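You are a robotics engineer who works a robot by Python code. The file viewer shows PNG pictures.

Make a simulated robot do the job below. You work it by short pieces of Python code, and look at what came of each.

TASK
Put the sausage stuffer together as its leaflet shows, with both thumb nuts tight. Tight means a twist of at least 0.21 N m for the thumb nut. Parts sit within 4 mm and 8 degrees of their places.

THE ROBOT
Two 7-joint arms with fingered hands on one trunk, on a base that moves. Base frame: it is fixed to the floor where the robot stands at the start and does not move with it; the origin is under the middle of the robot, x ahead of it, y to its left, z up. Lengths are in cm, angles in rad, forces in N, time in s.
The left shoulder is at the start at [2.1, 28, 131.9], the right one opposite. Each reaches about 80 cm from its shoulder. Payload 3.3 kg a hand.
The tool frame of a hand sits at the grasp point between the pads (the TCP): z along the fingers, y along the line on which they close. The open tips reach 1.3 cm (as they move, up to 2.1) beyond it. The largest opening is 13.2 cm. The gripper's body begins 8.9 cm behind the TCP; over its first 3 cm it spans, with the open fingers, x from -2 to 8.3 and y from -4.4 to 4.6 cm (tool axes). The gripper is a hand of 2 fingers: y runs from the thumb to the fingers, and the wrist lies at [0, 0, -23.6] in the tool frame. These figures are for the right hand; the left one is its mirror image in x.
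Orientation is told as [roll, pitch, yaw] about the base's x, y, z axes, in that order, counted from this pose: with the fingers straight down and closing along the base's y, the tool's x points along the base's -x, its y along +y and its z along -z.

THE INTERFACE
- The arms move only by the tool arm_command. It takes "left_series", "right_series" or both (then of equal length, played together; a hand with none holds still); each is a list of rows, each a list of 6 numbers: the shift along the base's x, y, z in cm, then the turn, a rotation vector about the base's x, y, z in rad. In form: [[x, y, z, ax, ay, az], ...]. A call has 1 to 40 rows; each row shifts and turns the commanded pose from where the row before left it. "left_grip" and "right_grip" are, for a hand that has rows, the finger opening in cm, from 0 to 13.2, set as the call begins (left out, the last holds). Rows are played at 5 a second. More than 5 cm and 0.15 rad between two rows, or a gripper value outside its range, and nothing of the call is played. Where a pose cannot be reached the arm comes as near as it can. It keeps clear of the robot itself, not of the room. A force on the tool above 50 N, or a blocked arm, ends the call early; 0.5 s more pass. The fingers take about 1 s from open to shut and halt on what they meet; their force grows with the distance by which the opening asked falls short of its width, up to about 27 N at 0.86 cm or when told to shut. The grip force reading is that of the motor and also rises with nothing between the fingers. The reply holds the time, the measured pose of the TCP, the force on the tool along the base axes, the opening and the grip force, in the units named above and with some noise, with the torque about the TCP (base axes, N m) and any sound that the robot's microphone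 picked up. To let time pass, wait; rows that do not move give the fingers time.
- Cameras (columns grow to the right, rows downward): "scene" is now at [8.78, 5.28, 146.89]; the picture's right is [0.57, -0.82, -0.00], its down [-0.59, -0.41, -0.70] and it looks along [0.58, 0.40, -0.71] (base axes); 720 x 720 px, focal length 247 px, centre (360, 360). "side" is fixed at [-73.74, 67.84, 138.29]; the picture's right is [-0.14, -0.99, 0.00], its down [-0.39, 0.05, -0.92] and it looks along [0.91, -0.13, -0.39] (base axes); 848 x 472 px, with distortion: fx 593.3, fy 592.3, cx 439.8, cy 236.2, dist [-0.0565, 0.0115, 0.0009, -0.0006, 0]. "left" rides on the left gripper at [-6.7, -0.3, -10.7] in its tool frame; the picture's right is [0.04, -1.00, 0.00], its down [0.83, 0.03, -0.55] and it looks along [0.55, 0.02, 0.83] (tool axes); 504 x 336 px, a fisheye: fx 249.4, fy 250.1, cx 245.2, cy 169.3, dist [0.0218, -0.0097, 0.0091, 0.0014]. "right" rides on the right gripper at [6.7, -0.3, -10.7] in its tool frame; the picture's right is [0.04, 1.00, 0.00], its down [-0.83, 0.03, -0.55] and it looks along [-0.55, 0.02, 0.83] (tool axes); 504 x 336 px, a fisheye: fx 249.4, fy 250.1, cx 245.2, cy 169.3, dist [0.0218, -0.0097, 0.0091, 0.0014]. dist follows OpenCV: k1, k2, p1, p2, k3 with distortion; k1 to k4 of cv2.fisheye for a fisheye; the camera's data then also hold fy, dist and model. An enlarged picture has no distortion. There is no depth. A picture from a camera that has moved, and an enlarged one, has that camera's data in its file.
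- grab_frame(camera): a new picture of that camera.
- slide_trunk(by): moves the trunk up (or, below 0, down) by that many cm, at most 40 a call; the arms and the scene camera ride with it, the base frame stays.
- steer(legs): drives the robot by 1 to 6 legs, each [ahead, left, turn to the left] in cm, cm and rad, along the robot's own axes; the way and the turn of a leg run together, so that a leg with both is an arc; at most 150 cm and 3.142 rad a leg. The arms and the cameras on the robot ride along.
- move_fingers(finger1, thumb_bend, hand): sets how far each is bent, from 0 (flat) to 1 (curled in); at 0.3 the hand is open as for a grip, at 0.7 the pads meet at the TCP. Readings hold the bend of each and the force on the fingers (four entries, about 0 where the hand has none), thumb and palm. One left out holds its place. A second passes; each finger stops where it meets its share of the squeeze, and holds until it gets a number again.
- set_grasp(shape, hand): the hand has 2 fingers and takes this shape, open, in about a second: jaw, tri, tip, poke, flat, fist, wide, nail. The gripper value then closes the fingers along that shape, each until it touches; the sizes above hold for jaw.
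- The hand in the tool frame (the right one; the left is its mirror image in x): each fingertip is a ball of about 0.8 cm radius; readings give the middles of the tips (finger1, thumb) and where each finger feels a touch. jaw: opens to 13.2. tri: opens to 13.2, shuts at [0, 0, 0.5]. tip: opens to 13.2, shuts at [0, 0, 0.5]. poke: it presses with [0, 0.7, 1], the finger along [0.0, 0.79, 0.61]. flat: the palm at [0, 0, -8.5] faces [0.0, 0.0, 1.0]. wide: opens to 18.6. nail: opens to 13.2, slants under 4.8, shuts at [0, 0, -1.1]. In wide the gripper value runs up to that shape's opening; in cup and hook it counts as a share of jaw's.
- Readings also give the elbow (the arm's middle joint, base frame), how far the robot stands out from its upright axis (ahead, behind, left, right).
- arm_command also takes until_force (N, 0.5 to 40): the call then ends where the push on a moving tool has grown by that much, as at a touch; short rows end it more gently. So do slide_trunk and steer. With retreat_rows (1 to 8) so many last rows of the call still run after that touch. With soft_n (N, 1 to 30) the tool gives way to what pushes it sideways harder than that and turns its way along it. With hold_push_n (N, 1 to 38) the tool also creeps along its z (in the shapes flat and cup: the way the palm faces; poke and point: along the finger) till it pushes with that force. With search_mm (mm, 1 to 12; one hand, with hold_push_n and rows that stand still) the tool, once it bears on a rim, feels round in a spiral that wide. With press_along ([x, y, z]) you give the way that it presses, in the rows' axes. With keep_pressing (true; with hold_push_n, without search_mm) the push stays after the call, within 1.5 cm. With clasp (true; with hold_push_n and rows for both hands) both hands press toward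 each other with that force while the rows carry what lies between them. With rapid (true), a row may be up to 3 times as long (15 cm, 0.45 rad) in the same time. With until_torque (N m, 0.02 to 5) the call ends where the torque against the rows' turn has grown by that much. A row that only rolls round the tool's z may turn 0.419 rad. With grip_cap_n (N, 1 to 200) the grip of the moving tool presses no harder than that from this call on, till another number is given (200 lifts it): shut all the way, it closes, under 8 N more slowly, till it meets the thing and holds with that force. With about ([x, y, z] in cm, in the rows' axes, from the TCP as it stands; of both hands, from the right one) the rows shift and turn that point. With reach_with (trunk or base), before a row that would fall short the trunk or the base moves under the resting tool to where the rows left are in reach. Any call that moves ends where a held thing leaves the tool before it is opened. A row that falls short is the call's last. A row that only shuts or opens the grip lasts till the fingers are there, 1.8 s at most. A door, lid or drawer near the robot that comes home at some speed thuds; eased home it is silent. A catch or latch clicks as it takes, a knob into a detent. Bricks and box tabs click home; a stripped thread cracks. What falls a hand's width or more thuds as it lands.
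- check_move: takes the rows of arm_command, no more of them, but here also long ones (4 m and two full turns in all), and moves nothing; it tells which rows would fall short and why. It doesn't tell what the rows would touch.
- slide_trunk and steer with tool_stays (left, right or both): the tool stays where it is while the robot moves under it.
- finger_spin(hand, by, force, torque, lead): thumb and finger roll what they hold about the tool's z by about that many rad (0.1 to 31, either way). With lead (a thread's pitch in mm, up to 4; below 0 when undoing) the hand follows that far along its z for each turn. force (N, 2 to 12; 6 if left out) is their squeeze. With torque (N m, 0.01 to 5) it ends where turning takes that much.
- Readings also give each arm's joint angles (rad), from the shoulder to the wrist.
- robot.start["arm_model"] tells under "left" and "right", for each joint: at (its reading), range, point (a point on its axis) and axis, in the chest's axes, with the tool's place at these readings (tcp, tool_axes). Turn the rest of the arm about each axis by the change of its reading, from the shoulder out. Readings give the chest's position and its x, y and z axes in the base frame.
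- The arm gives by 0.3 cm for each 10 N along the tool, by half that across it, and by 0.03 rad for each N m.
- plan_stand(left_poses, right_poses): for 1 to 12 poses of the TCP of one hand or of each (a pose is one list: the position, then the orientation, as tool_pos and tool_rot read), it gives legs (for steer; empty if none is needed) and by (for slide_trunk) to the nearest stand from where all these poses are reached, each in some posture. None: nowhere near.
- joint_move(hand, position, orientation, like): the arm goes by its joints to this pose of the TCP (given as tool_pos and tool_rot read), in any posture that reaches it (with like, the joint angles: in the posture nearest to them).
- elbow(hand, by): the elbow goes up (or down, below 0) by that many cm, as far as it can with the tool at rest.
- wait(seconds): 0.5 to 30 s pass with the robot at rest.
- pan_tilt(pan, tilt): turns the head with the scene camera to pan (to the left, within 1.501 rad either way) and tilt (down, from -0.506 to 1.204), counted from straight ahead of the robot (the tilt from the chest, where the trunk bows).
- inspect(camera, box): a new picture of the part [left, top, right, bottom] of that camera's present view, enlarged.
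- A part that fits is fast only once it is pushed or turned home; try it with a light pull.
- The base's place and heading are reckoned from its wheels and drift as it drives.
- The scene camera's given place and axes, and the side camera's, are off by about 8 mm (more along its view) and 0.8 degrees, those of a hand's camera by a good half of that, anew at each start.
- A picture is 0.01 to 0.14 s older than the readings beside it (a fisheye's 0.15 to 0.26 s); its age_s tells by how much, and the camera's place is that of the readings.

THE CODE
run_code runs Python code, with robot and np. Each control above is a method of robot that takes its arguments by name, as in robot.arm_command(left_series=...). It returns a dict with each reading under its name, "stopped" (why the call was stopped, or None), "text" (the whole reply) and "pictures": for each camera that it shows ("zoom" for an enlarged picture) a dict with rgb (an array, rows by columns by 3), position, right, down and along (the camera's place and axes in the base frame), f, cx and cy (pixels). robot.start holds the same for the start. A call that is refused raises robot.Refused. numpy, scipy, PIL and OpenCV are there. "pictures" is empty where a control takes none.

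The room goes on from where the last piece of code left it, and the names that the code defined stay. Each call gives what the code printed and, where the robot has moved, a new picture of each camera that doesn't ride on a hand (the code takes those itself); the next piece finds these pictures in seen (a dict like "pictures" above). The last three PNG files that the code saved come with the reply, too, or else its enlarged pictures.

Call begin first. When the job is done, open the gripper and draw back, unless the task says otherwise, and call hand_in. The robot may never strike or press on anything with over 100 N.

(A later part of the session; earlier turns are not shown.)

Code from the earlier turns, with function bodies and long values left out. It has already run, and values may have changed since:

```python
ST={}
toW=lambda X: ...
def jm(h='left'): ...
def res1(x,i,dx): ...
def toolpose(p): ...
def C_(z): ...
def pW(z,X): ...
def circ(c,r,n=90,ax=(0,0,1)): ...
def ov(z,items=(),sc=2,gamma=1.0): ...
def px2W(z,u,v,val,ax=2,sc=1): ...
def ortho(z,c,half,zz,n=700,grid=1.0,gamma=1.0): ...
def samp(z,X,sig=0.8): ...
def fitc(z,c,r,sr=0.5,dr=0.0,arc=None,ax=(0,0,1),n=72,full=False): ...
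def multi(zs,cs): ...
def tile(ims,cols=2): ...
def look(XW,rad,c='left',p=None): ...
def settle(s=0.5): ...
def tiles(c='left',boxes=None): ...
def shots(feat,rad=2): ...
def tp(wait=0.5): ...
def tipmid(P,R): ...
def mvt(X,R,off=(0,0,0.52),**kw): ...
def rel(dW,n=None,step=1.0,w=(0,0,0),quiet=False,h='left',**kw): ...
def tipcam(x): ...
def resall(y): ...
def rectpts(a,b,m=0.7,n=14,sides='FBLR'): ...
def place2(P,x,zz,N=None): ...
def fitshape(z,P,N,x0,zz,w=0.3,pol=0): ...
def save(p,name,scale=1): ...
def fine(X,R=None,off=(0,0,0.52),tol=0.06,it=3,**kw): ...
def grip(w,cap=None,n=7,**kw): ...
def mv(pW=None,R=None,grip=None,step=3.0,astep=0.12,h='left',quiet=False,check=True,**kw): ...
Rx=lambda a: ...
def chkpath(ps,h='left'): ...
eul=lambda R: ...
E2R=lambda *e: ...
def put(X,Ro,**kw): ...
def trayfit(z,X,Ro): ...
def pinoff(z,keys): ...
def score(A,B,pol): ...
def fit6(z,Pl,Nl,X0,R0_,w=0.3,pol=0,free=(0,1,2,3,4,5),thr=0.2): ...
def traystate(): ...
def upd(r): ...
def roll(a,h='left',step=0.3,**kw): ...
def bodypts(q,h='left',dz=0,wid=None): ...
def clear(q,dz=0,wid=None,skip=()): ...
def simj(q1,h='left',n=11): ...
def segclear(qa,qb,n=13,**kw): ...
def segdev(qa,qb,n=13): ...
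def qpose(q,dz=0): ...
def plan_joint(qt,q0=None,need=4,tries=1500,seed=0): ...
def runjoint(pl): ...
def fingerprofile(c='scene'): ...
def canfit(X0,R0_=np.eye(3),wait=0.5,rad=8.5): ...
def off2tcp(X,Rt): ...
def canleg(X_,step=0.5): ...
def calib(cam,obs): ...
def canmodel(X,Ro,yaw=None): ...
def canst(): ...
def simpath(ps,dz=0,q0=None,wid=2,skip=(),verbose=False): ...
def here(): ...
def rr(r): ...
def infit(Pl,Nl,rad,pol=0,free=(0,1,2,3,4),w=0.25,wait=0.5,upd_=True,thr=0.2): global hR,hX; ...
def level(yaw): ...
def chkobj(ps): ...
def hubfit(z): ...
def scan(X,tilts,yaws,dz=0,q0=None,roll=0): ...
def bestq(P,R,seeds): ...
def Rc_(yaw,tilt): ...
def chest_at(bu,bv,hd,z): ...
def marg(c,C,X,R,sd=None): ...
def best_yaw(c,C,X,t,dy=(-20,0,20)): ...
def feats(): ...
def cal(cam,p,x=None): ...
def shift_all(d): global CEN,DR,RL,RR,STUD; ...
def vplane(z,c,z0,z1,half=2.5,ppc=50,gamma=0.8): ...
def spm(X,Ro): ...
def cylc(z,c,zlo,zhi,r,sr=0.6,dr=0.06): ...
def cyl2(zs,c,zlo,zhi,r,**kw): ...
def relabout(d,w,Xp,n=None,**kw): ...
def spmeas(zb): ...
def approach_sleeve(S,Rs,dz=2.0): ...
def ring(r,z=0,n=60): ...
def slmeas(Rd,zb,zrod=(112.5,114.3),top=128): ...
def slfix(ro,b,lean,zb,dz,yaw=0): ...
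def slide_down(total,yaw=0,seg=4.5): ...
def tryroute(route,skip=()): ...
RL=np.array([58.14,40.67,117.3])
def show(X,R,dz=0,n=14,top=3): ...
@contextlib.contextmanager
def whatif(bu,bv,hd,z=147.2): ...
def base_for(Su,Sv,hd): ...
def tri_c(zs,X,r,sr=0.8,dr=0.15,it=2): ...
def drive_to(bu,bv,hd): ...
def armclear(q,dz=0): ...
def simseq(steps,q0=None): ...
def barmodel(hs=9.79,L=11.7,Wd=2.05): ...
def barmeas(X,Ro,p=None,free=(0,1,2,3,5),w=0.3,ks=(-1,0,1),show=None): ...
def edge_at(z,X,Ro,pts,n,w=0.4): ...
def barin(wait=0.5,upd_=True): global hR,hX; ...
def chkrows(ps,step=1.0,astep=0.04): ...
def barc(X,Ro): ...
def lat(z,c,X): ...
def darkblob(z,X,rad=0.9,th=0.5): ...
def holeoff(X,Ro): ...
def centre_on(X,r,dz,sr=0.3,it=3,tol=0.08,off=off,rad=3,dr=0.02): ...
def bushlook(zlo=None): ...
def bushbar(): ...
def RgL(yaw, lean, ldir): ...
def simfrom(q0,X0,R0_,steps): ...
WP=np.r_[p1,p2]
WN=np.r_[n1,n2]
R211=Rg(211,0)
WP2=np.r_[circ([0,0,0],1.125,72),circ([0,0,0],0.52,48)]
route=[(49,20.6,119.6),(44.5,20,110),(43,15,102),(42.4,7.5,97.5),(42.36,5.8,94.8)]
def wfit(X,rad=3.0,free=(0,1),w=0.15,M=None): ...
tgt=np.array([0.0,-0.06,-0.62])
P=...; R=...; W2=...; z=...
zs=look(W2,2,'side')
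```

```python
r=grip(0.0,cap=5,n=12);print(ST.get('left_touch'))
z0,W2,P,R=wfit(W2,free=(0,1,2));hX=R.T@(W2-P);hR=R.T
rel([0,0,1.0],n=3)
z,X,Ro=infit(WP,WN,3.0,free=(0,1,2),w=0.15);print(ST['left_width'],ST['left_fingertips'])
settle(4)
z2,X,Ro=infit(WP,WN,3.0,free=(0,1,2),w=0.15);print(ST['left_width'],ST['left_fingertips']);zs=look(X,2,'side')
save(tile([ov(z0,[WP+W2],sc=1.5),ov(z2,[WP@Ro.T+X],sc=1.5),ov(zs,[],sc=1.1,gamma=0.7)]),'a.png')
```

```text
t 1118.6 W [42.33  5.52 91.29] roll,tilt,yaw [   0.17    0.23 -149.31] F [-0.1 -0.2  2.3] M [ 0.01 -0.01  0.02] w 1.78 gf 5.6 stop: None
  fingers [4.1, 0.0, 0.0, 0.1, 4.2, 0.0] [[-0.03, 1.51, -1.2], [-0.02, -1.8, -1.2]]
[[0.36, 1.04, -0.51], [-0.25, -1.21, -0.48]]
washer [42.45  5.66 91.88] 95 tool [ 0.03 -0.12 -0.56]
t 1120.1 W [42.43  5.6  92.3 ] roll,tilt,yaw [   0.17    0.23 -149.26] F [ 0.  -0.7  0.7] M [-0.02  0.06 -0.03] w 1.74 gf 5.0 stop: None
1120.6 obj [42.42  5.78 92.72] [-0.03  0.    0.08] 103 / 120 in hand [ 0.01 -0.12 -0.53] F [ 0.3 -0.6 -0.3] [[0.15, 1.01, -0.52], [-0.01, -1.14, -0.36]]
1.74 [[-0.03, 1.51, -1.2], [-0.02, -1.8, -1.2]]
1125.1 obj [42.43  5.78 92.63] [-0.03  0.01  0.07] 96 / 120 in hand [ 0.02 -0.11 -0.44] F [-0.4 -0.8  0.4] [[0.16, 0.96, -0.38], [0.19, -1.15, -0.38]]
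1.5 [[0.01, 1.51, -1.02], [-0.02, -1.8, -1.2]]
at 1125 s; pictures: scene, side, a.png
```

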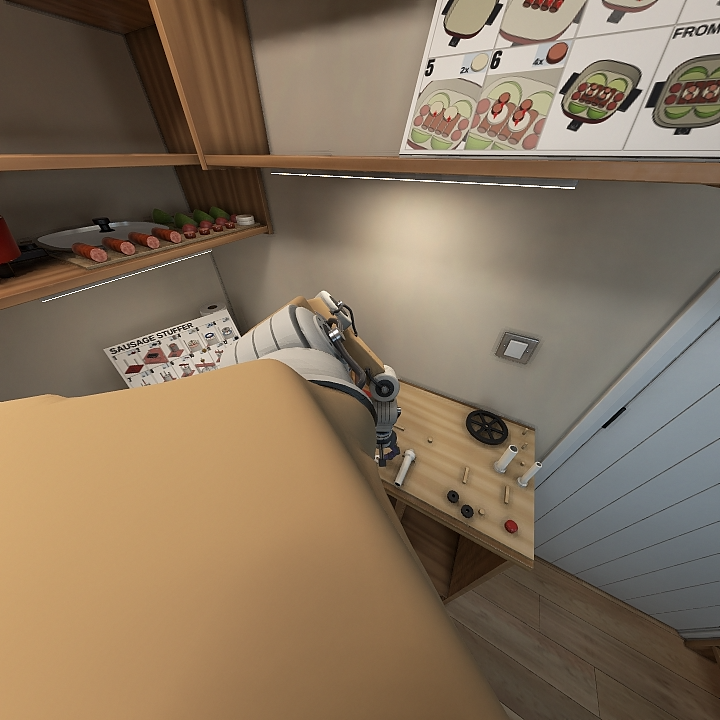

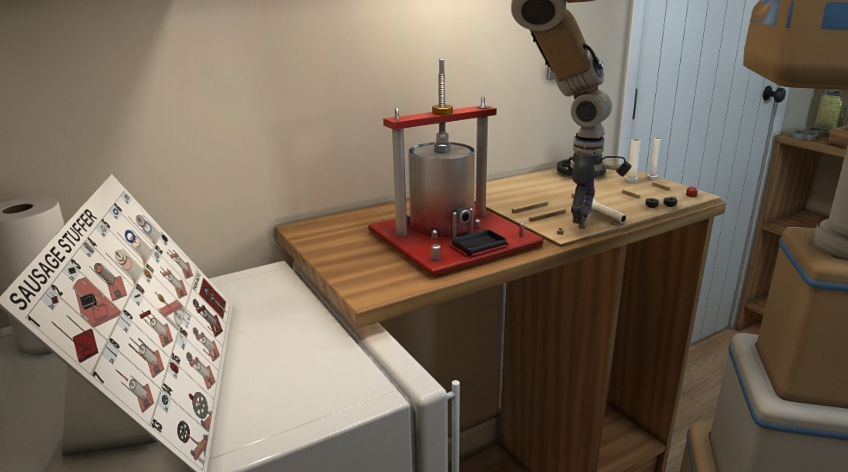

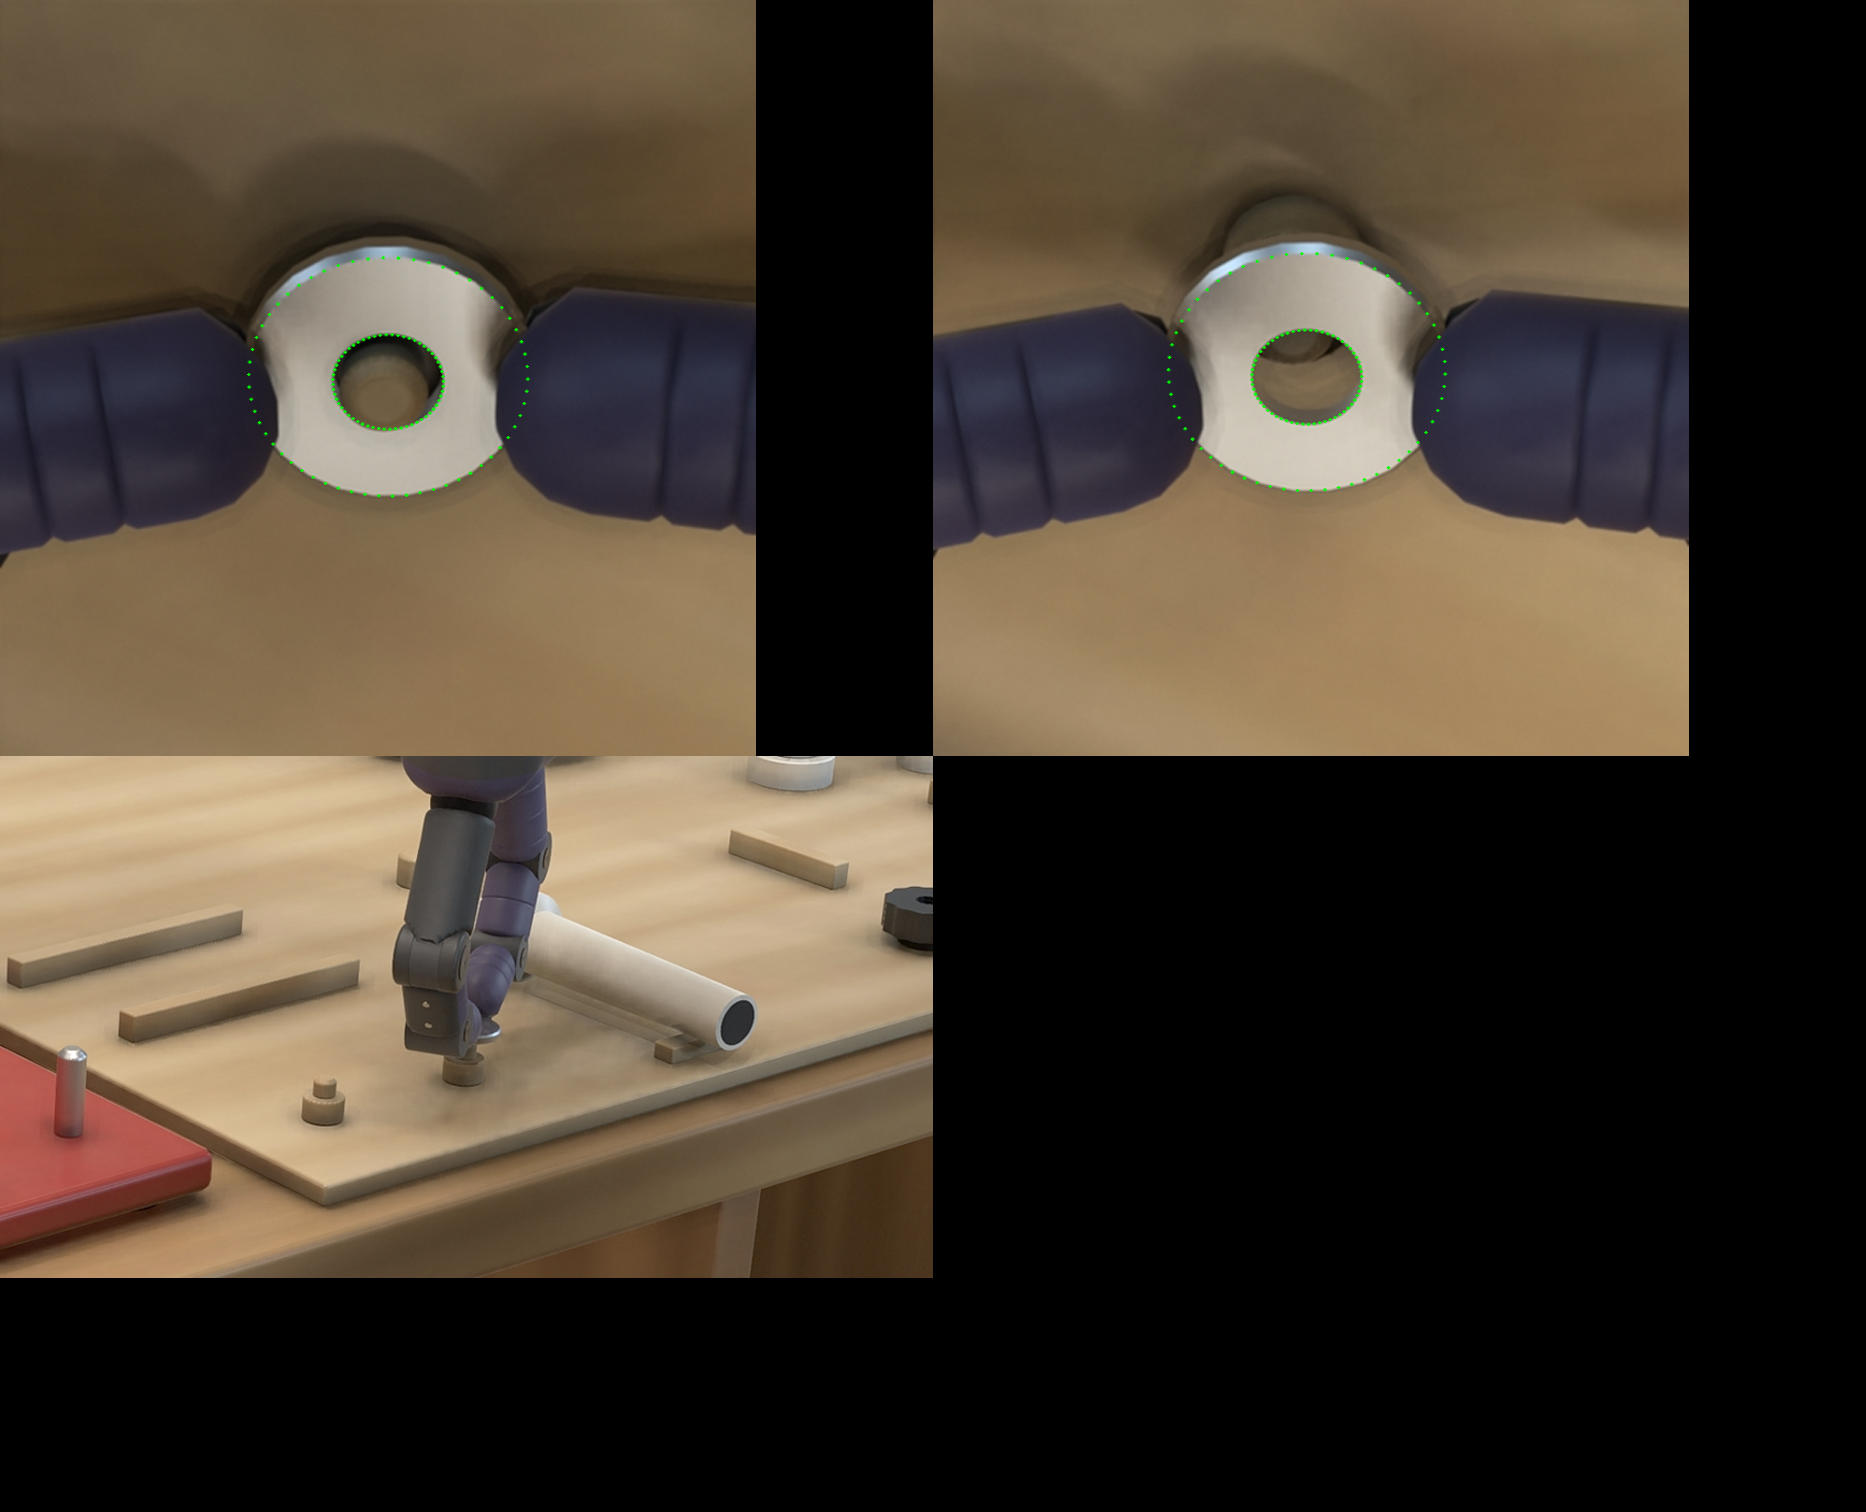

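```python
for i in range(4):
    settle(3)
    z2,X,Ro=infit(WP,WN,3.0,free=(0,1,2),w=0.15);print(ST['left_width'],ST['left_fingertips'],ST['left_finger forces'])
z3,X,Ro=infit(WP,WN,3.0,w=0.12,upd_=False)
save(ov(z2,[WP@Ro.T+X],sc=1.5),'a.png')
```

```text
1128.6 obj [42.37  5.85 92.67] [-0.03  0.01  0.07] 89 / 120 in hand [ 0.01 -0.2  -0.48] F [-0.3  0.5  0.2] [[0.28, 0.84, -0.44], [0.08, -1.33, -0.38]]
1.56 [[-0.03, 1.36, -1.1], [0.06, -1.87, -1.1]] [4.7, 0.0, 0.1, 0.2, 4.7, 0.0]
1132.2 obj [42.43  5.76 92.59] [-0.03  0.01  0.07] 98 / 120 in hand [ 0.02 -0.09 -0.41] F [-0.7 -0.3  0.1] [[0.11, 1.0, -0.4], [0.11, -1.21, -0.44]]
1.45 [[0.01, 1.5, -0.95], [0.06, -1.87, -1.1]] [3.5, 0.1, 0.0, 0.0, 3.6, 0.0]
1135.7 obj [42.43  5.77 92.6 ] [-0.03  0.01  0.07] 100 / 120 in hand [ 0.02 -0.1  -0.42] F [-0.2 -0.5  0. ] [[0.07, 0.96, -0.3], [0.12, -1.17, -0.36]]
1.45 [[0.01, 1.5, -0.95], [0.06, -1.87, -1.1]] [4.2, 0.0, 0.1, 0.0, 4.2, 0.1]
1139.2 obj [42.43  5.77 92.6 ] [-0.03  0.01  0.07] 100 / 120 in hand [ 0.02 -0.1  -0.41] F [-0.3 -0.9 -0.5] [[0.09, 0.94, -0.2], [0.14, -1.24, -0.45]]
1.45 [[0.01, 1.5, -0.95], [0.06, -1.87, -1.1]] [4.2, 0.0, 0.0, 0.0, 4.4, 0.1]
1139.7 obj [42.42  5.77 92.61] [1.44 0.81 0.08] 102 / 120 in hand [ 0.01 -0.1  -0.42] F [ 0.6 -0.7  0.3] [[0.09, 0.98, -0.37], [0.08, -1.2, -0.4]]
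at 1140 s; pictures: scene, side, a.png
```

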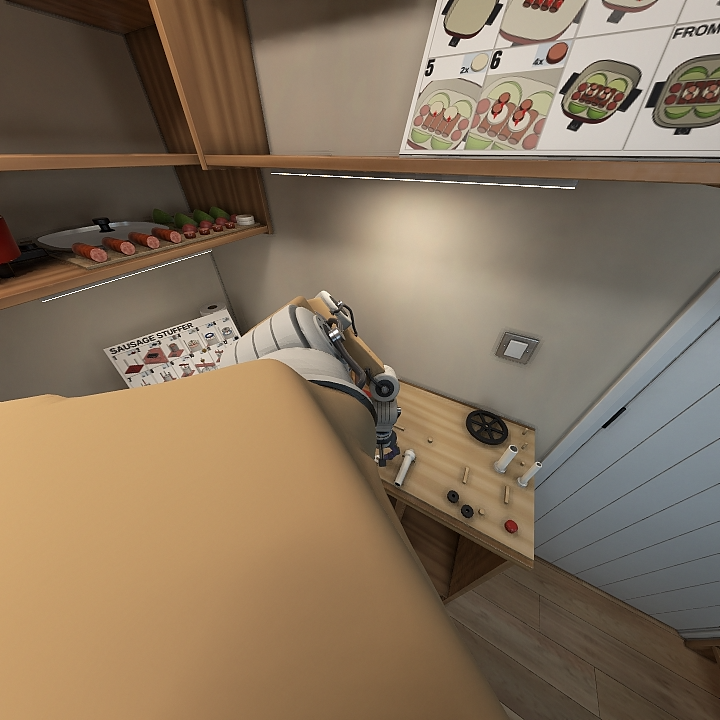

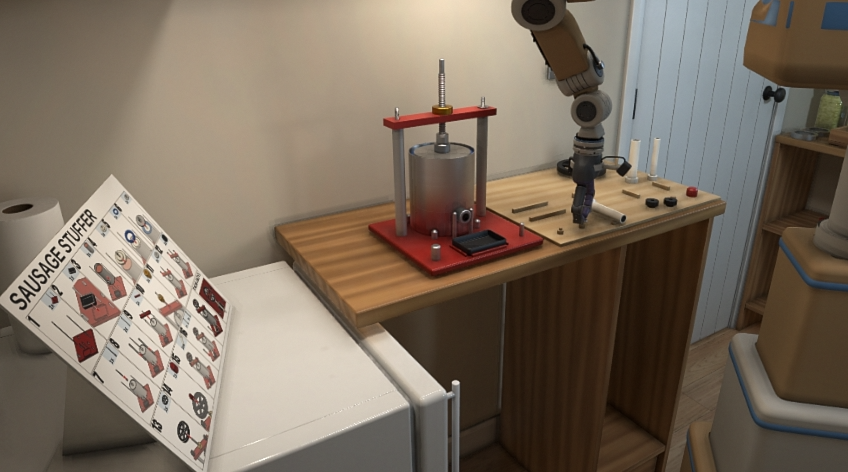

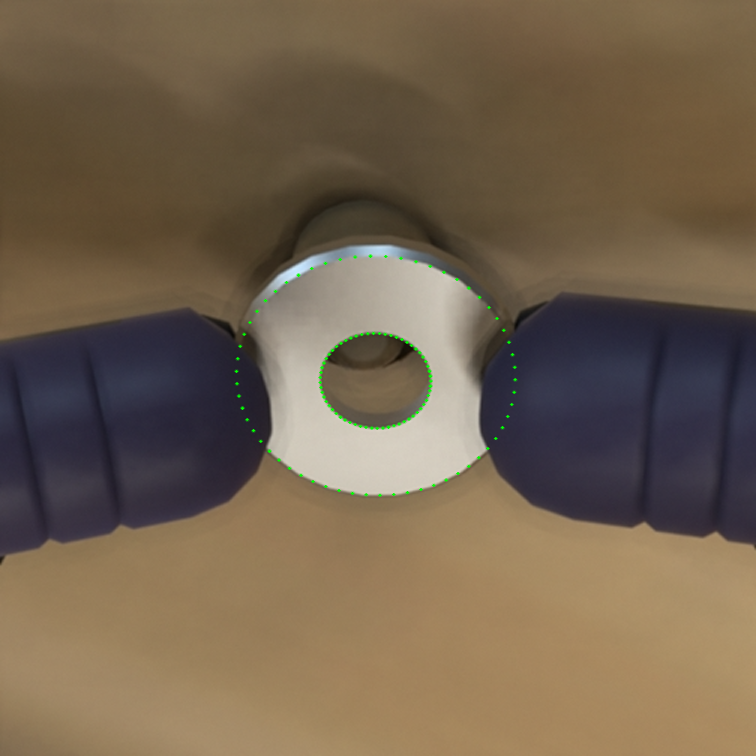

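```python
def carry(route,R,step=1.2,astep=0.05,show=True):
    for X in route:
        Rn=R
        if len(X)==2: X,Rn=X
        mv(np.array(X,float),Rn,step=step,astep=astep)
        if show: jm()
route=[(42.6,6.5,96.5),(43,15,102),(44.5,20,110),(49,22,118.5)]
if chkrows([(X,R211) for X in route],step=1.2):
    carry(route,R211)
    z2,X,Ro=infit(WP,WN,3.0,free=(0,1,2),w=0.15)
    route=[(50,39,118.5),(57.2,40.3,118.3)]
    chkrows([(X,R211) for X in route],step=1.2)
```

```text
30 rows: every row is in reach
t 1140.9 W [42.42  6.4  96.43] roll,tilt,yaw [   0.     -0.23 -149.03] F [ 0.2 -0.4 -0.6] M [-0.02  0.04  0.04] w 1.46 gf 5.3 stop: None
q [ 0.56  1.32 -1.38  1.89 -0.83 -0.44  1.72] margin [1.71 1.24 1.18 0.62 0.63 1.57 1.28] elbow [ 42.15  22.41 139.99] chest z 147.9
t 1143.1 W [ 43.25  15.06 101.95] roll,tilt,yaw [   0.     -0.11 -149.03] F [-0.8 -0.1  0.1] M [0.   0.01 0.01] w 1.48 gf 4.9 stop: None
q [ 0.48  1.67 -1.42  2.03 -0.67 -0.28  1.58] margin [1.63 0.89 1.15 0.48 0.8  1.73 1.42] elbow [ 39.94  27.69 148.22] chest z 147.83
t 1145.1 W [ 44.5   20.02 110.03] roll,tilt,yaw [   0.      0.34 -149.03] F [ 1.3 -0.2 -0.4] M [-0.   -0.01  0.  ] w 1.52 gf 5.0 stop: None
q [ 0.55  2.   -1.37  2.12 -0.73 -0.04  1.5 ] margin [1.7  0.57 1.19 0.39 0.74 1.97 1.51] elbow [ 35.75  29.81 155.97] chest z 147.17
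t 1147.3 W [ 49.09  21.97 118.66] roll,tilt,yaw [   0.     -0.   -149.08] F [ 0.3 -0.3  0. ] M [-0.05  0.02  0.04] w 1.52 gf 5.2 stop: None
q [ 0.53  2.15 -1.1   2.01 -0.93  0.26  1.42] margin [1.68 0.41 1.46 0.5  0.54 1.75 1.58] elbow [ 32.92  29.49 159.94] chest z 147.17
1147.8 obj [ 49.09  22.09 119.13] [0.28 0.03 0.35] 99 / 120 in hand [-0.   -0.1  -0.49] F [ 0.1 -0.3  0.1] [[0.08, 1.03, -0.43], [0.07, -1.17, -0.4]]
22 rows: every row is in reach
at 1148 s; pictures: scene, side, 2407_zoom.png
```

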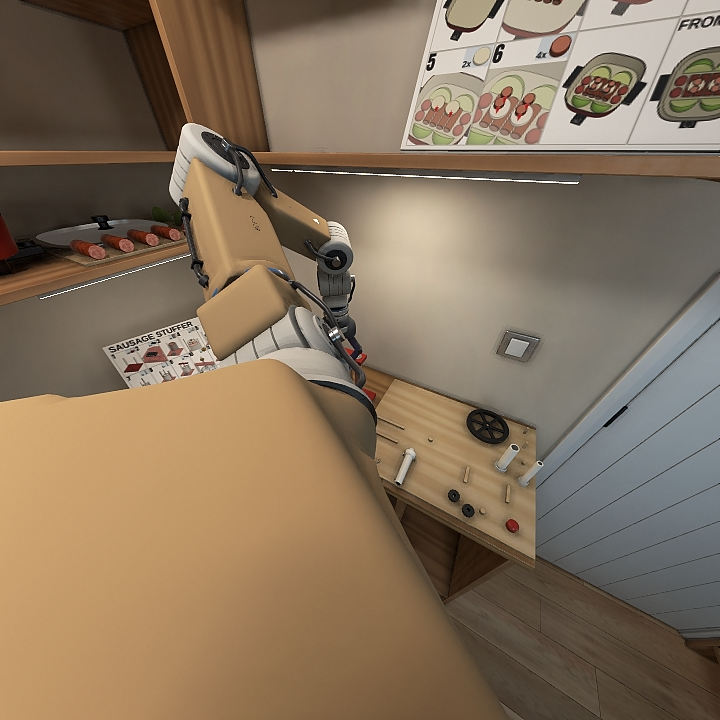

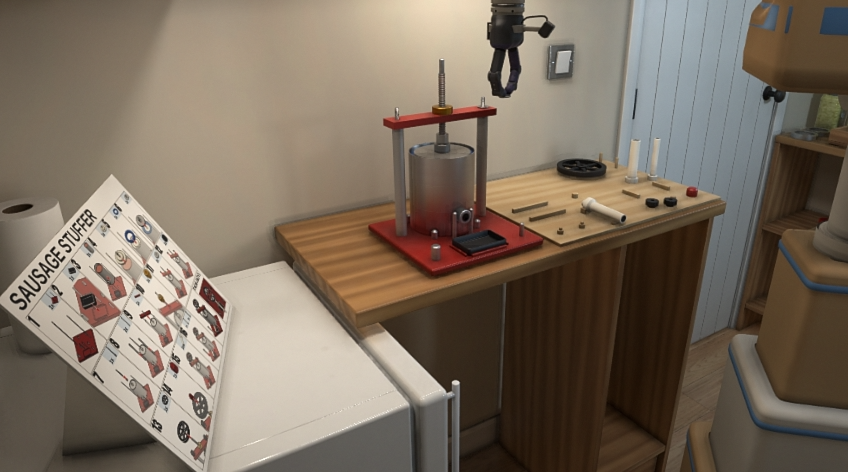

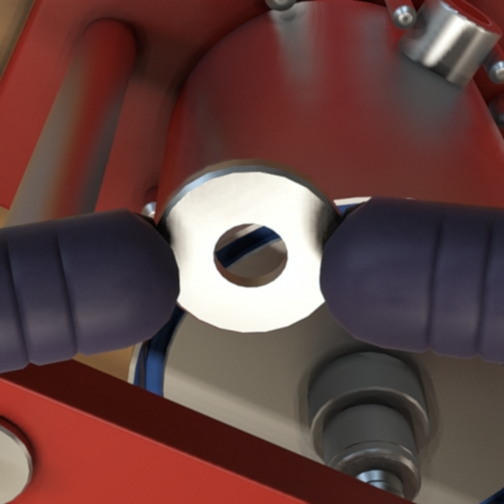

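```python
route=[(49.5,38,118.5),(54,40.8,118.4),(59.0,41.1,118.2)]
if chkrows([(X,R211) for X in route],step=1.2):
    carry(route,R211)
    z,X,Ro=infit(WP,WN,3.2,free=(0,1,2),w=0.15)
    cr=fitc(z,RL,0.29,sr=0.4,dr=0.02);print('rod',cr);zs=look(X,2,'side')
    save(tile([ov(z,[WP@Ro.T+X,circ(cr[0],0.29,24)],sc=1.5),ov(zs,[WP@Ro.T+X,circ(cr[0],0.29,24)],sc=1.2,gamma=0.7)]),'a.png')
```

```text
24 rows: every row is in reach
t 1151.2 W [ 49.52  37.9  118.38] roll,tilt,yaw [  -0.06   -0.29 -148.91] F [-0.9  0.2 -0.5] M [-0.   -0.01  0.03] w 1.52 gf 4.6 stop: None
q [ 0.57  2.18 -1.53  1.52 -0.72  0.54  0.95] margin [1.72 0.39 1.04 1.   0.75 1.47 2.05] elbow [ 31.94  30.77 159.7 ] chest z 147.26
t 1152.8 W [ 53.89  40.89 118.26] roll,tilt,yaw [  -0.06   -0.06 -149.03] F [-0.3  0.1 -1.4] M [-0.    0.02 -0.01] w 1.52 gf 4.8 stop: None
q [ 0.42  2.01 -1.46  1.16 -0.73  0.73  0.86] margin [1.58 0.55 1.1  1.12 0.74 1.28 2.14] elbow [ 35.58  29.16 156.41] chest z 147.26
t 1154.9 W [ 59.17  40.99 118.21] roll,tilt,yaw [   0.06   -0.17 -149.03] F [ 0.2 -0.1 -0.7] M [ 0.05 -0.04  0.03] w 1.52 gf 5.3 stop: None
q [-0.06  1.84 -1.12  0.77 -0.69  0.96  0.87] margin [1.09 0.73 1.45 0.74 0.77 1.04 2.13] elbow [ 40.42  25.95 152.37] chest z 147.29
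1155.4 obj [ 59.15  41.17 118.74] [ 0.23 -0.09  0.31] 93 / 120 in hand [ 0.03 -0.09 -0.45] F [-1.1  0.7 -0.5] [[0.09, 0.99, -0.45], [0.06, -1.22, -0.42]]
rod (array([ 57.87,  40.35, 117.3 ]), 0.314, 46)
at 1155 s; pictures: scene, side, a.png
```

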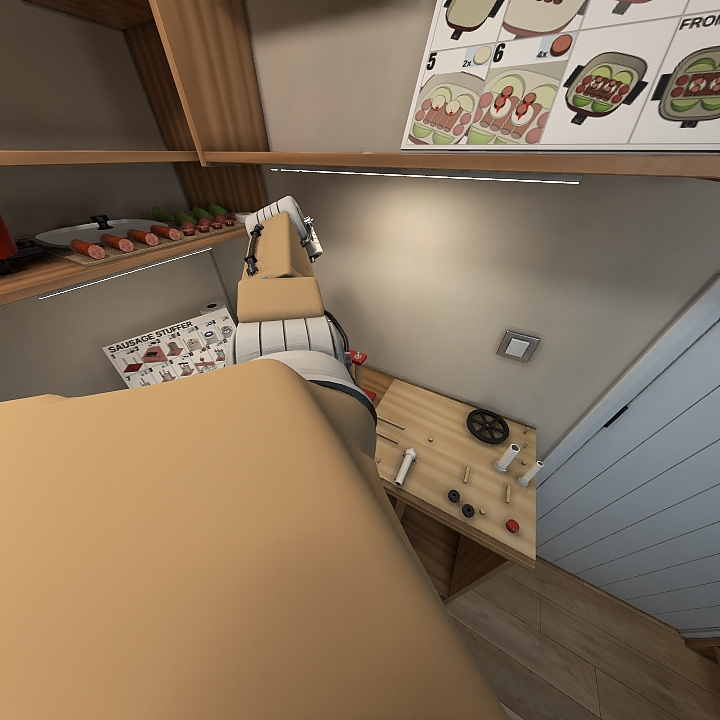

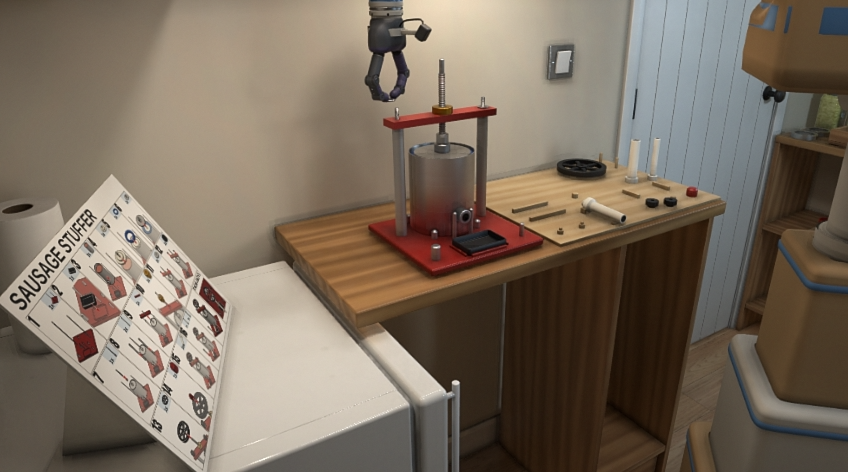

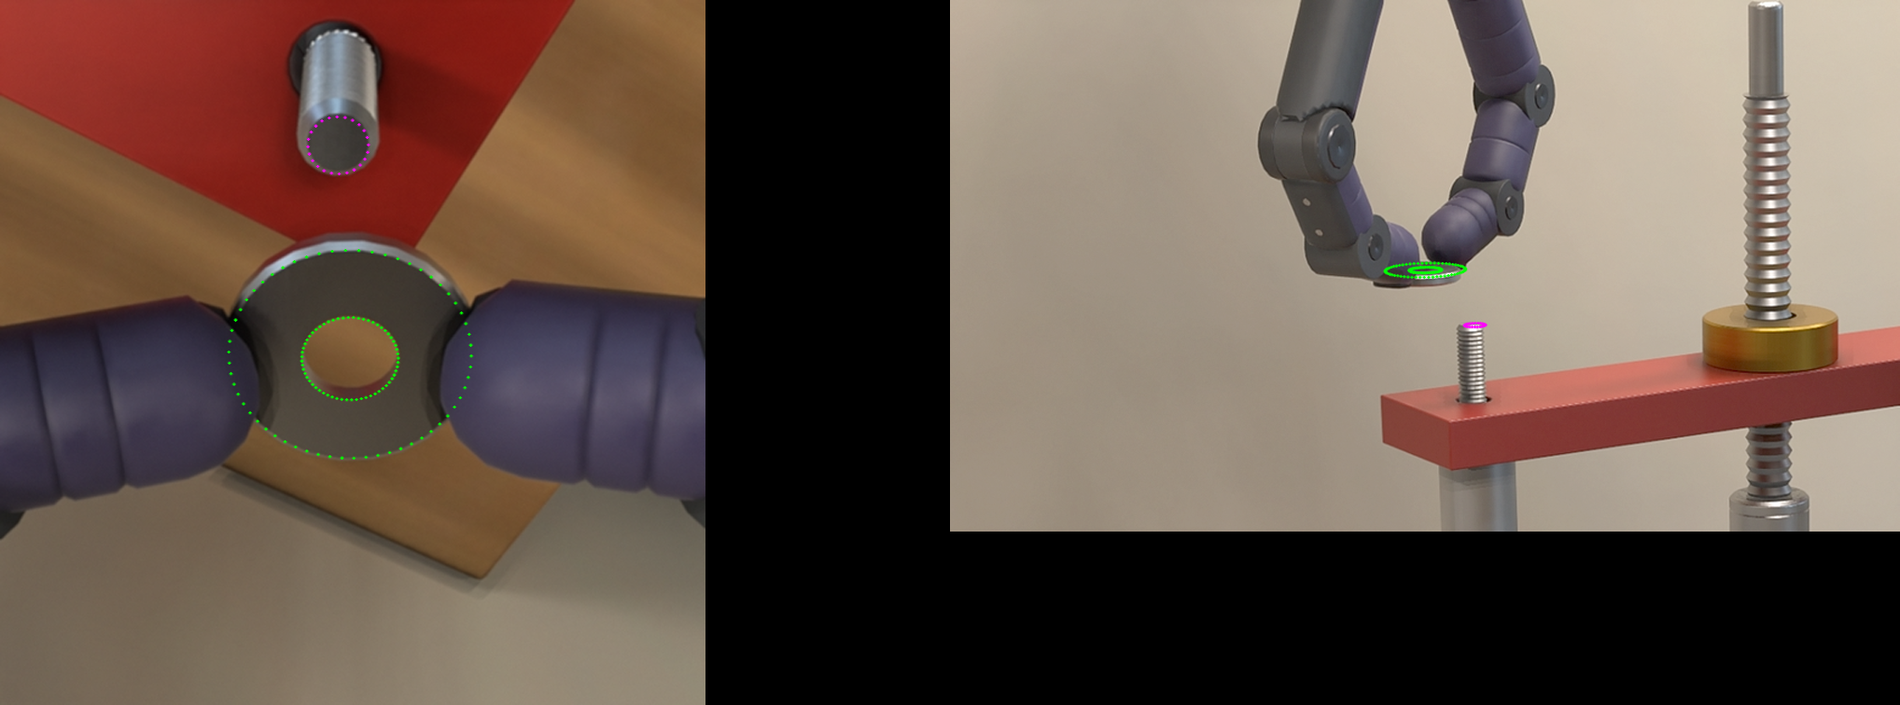

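```python
RLm=cr[0].copy()
rel(RLm+[0,0,0.6]-X,step=0.4,until_force=1.8)
z,X,Ro=infit(WP,WN,3.0,free=(0,1,2),w=0.15);zs=look(X,2,'side');print(RLm-X)
save(tile([ov(z,[WP@Ro.T+X,circ(RLm,0.29,24)],sc=1.5),ov(zs,[],sc=1.2,gamma=0.7)]),'a.png')
```

```text
t 1156.9 W [ 57.76  40.24 117.63] roll,tilt,yaw [  -0.06   -0.17 -149.03] F [-0.5  0.2 -0.3] M [-0.01  0.03  0.01] w 1.52 gf 5.2 stop: None
1157.4 obj [ 57.73  40.27 117.84] [ 0.24 -0.14  0.36] 88 / 120 in hand [ 0.05 -0.09 -0.42] F [0.7 0.5 0.1] [[0.14, 0.98, -0.39], [0.07, -1.13, -0.37]]
[ 0.14  0.08 -0.54]
at 1157 s; pictures: scene, side, a.png
```

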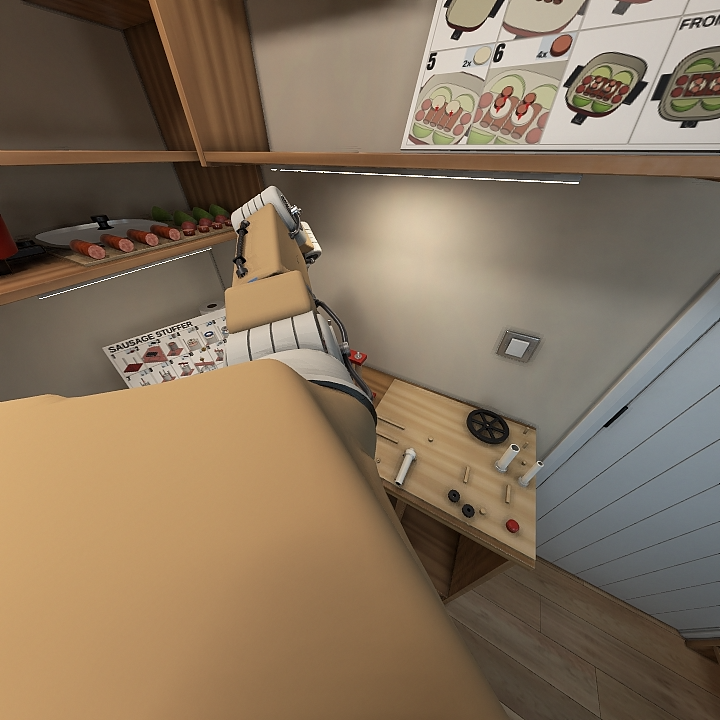

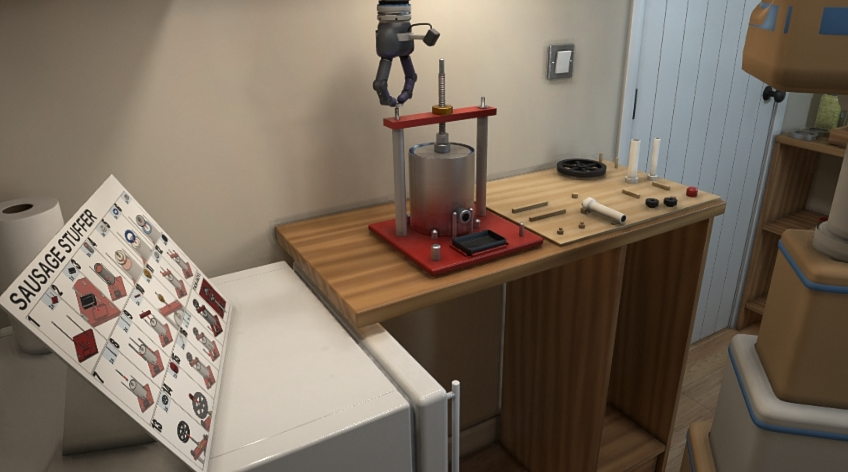

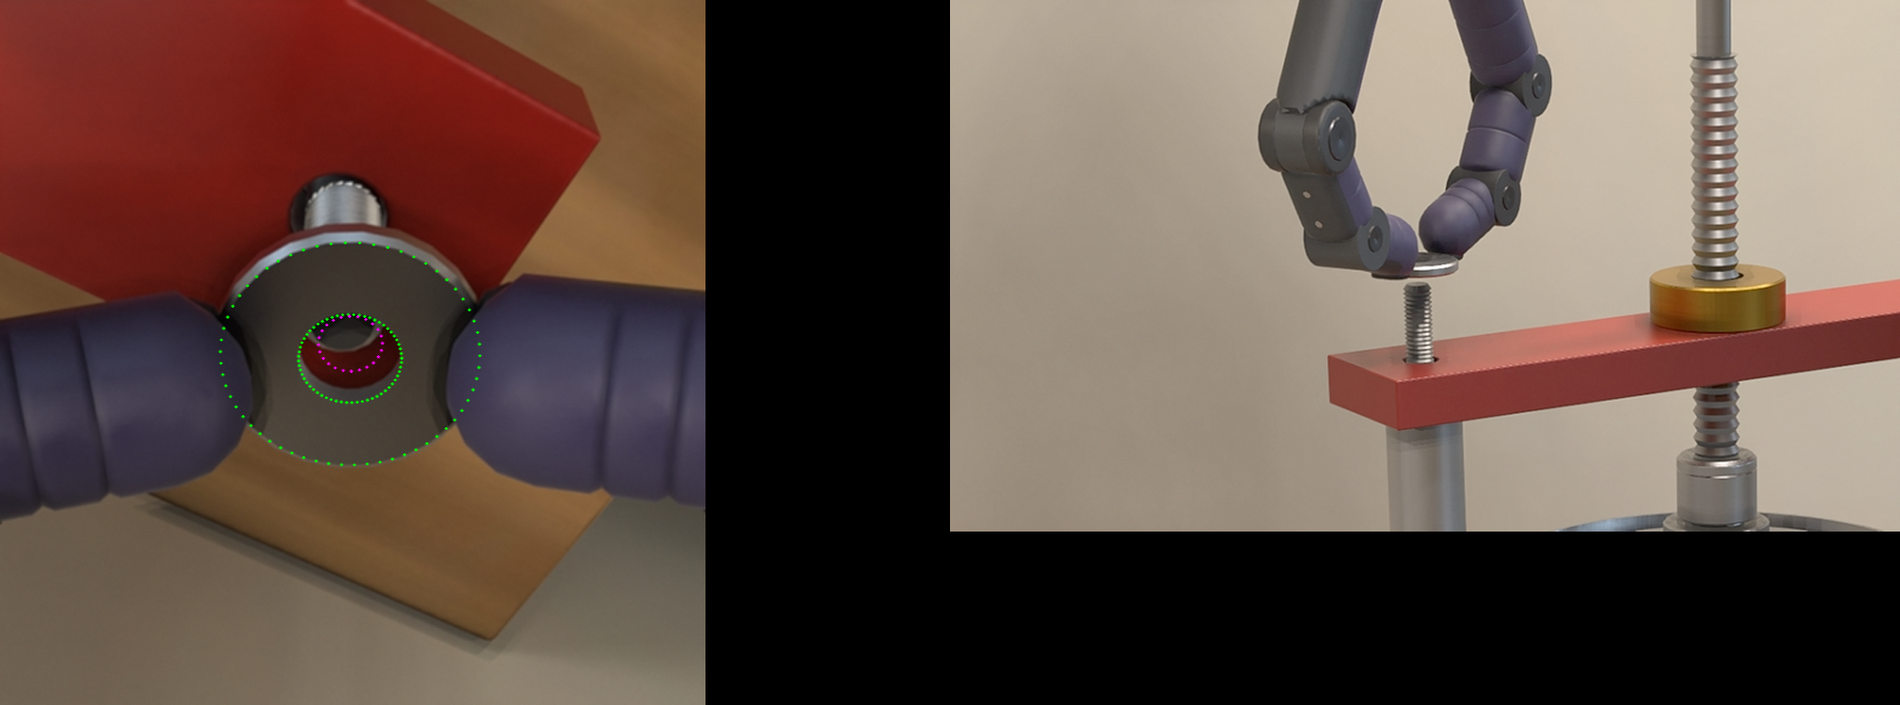

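```python
r=rel([0,0,-1.0],step=0.1,until_force=1.5)
z,X,Ro=infit(WP,WN,3.0,free=(0,1,2),w=0.15);zs=look(X,2,'side')
save(tile([ov(z,[WP@Ro.T+X],sc=1.5),ov(zs,[],sc=1.2,gamma=0.7)]),'a.png')
```

```text
t 1159.8 W [ 57.81  40.22 116.53] roll,tilt,yaw [  -0.06   -0.06 -149.03] F [-0.3 -1.   0.4] M [ 0.03 -0.    0.  ] w 1.53 gf 4.8 stop: None
1160.3 obj [ 57.96  40.34 116.93] [ 0.2  -0.12  0.36] 72 / 120 in hand [-0.01 -0.07 -0.54] F [-1.2 -0.3 -0.6] [[0.2, 1.0, -0.37], [0.15, -1.23, -0.42]]
at 1160 s; pictures: scene, side, a.png
```

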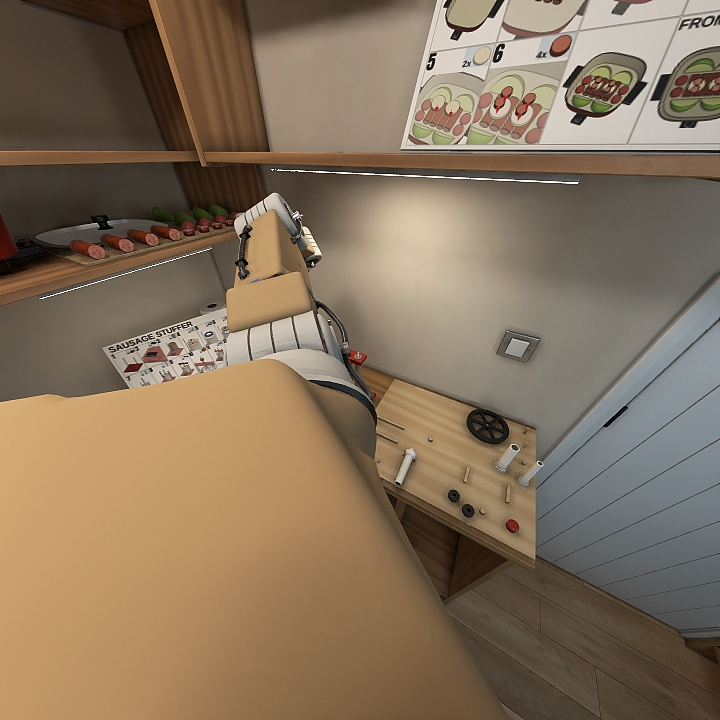

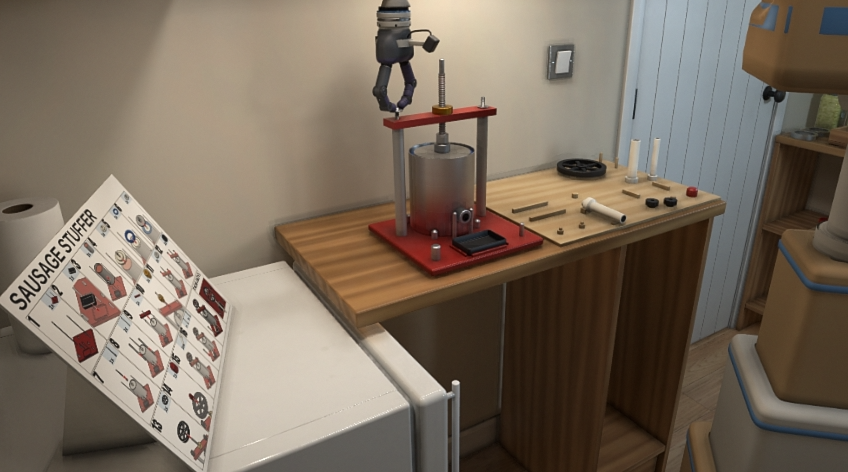

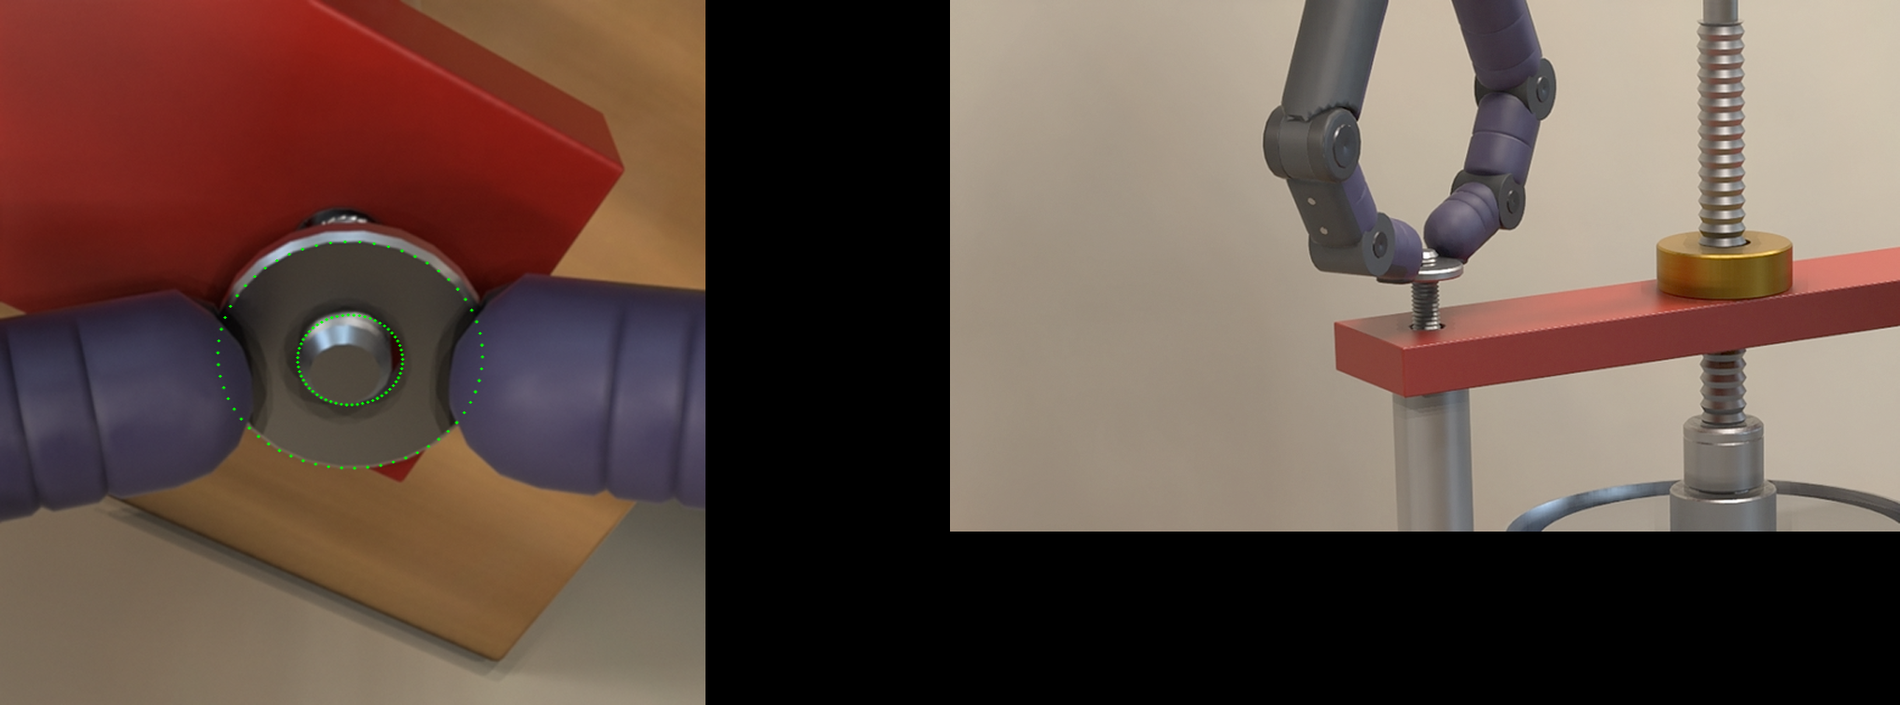

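```python
r=rel([-0.03,-0.06,-1.8],step=0.12,until_force=1.8)
print(ST['left_fingertips'],ST.get('left_touch'))
if toW(ST['left_tool_pos'])[2]<115.45:
    grip(3.2,n=6)
    rel([0,0,3.3],step=0.7)
    X=np.array([57.85,40.3,115.45]);z,X,P,R=wfit(X);zs=look(X,2,'side')
    cr=fitc(z,RLm,0.29,sr=0.3,dr=0.02);print(cr)
    save(tile([ov(z,[WP+X,circ(cr[0],0.29,24)],sc=1.5),ov(zs,[],sc=1.2,gamma=0.7)]),'a.png')
```

```text
t 1164.2 W [ 57.79  40.24 114.97] roll,tilt,yaw [  -0.06   -0.17 -149.03] F [-0.2 -0.1 -0.3] M [0.03 0.03 0.  ] w 1.6 gf 5.0 stop: stopped in row 16 (left hand): the force on the tool changed by as much as was asked; the commanded pose now lies on the row's line, as far along as the tool got
[[0.05, 1.48, -1.14], [-0.04, -1.83, -1.21]] [[-0.03, 1.03, -0.39], [0.05, -1.21, -0.4]]
t 1166.3 W [ 57.79  40.24 114.98] roll,tilt,yaw [  -0.06   -0.17 -149.03] F [0.2 0.7 0. ] M [-0.02 -0.    0.  ] w 3.04 gf 0.0 stop: None
  fingers [0.0, 0.0, 0.1, 0.1, 0.0, 0.0] [[0.01, 2.38, -1.11], [0.01, -2.49, -1.18]]
t 1167.6 W [ 57.93  40.21 118.33] roll,tilt,yaw [   0.     -0.06 -148.97] F [ 0.3 -0.   0. ] M [-0.01 -0.01  0.  ] w 3.04 gf 0.0 stop: None
washer [ 57.82  40.39 115.45] 69 tool [-0.11 -0.07  2.72]
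(array([ 57.78,  40.37, 117.3 ]), 0.303, 45)
at 1168 s; pictures: scene, side, a.png
```

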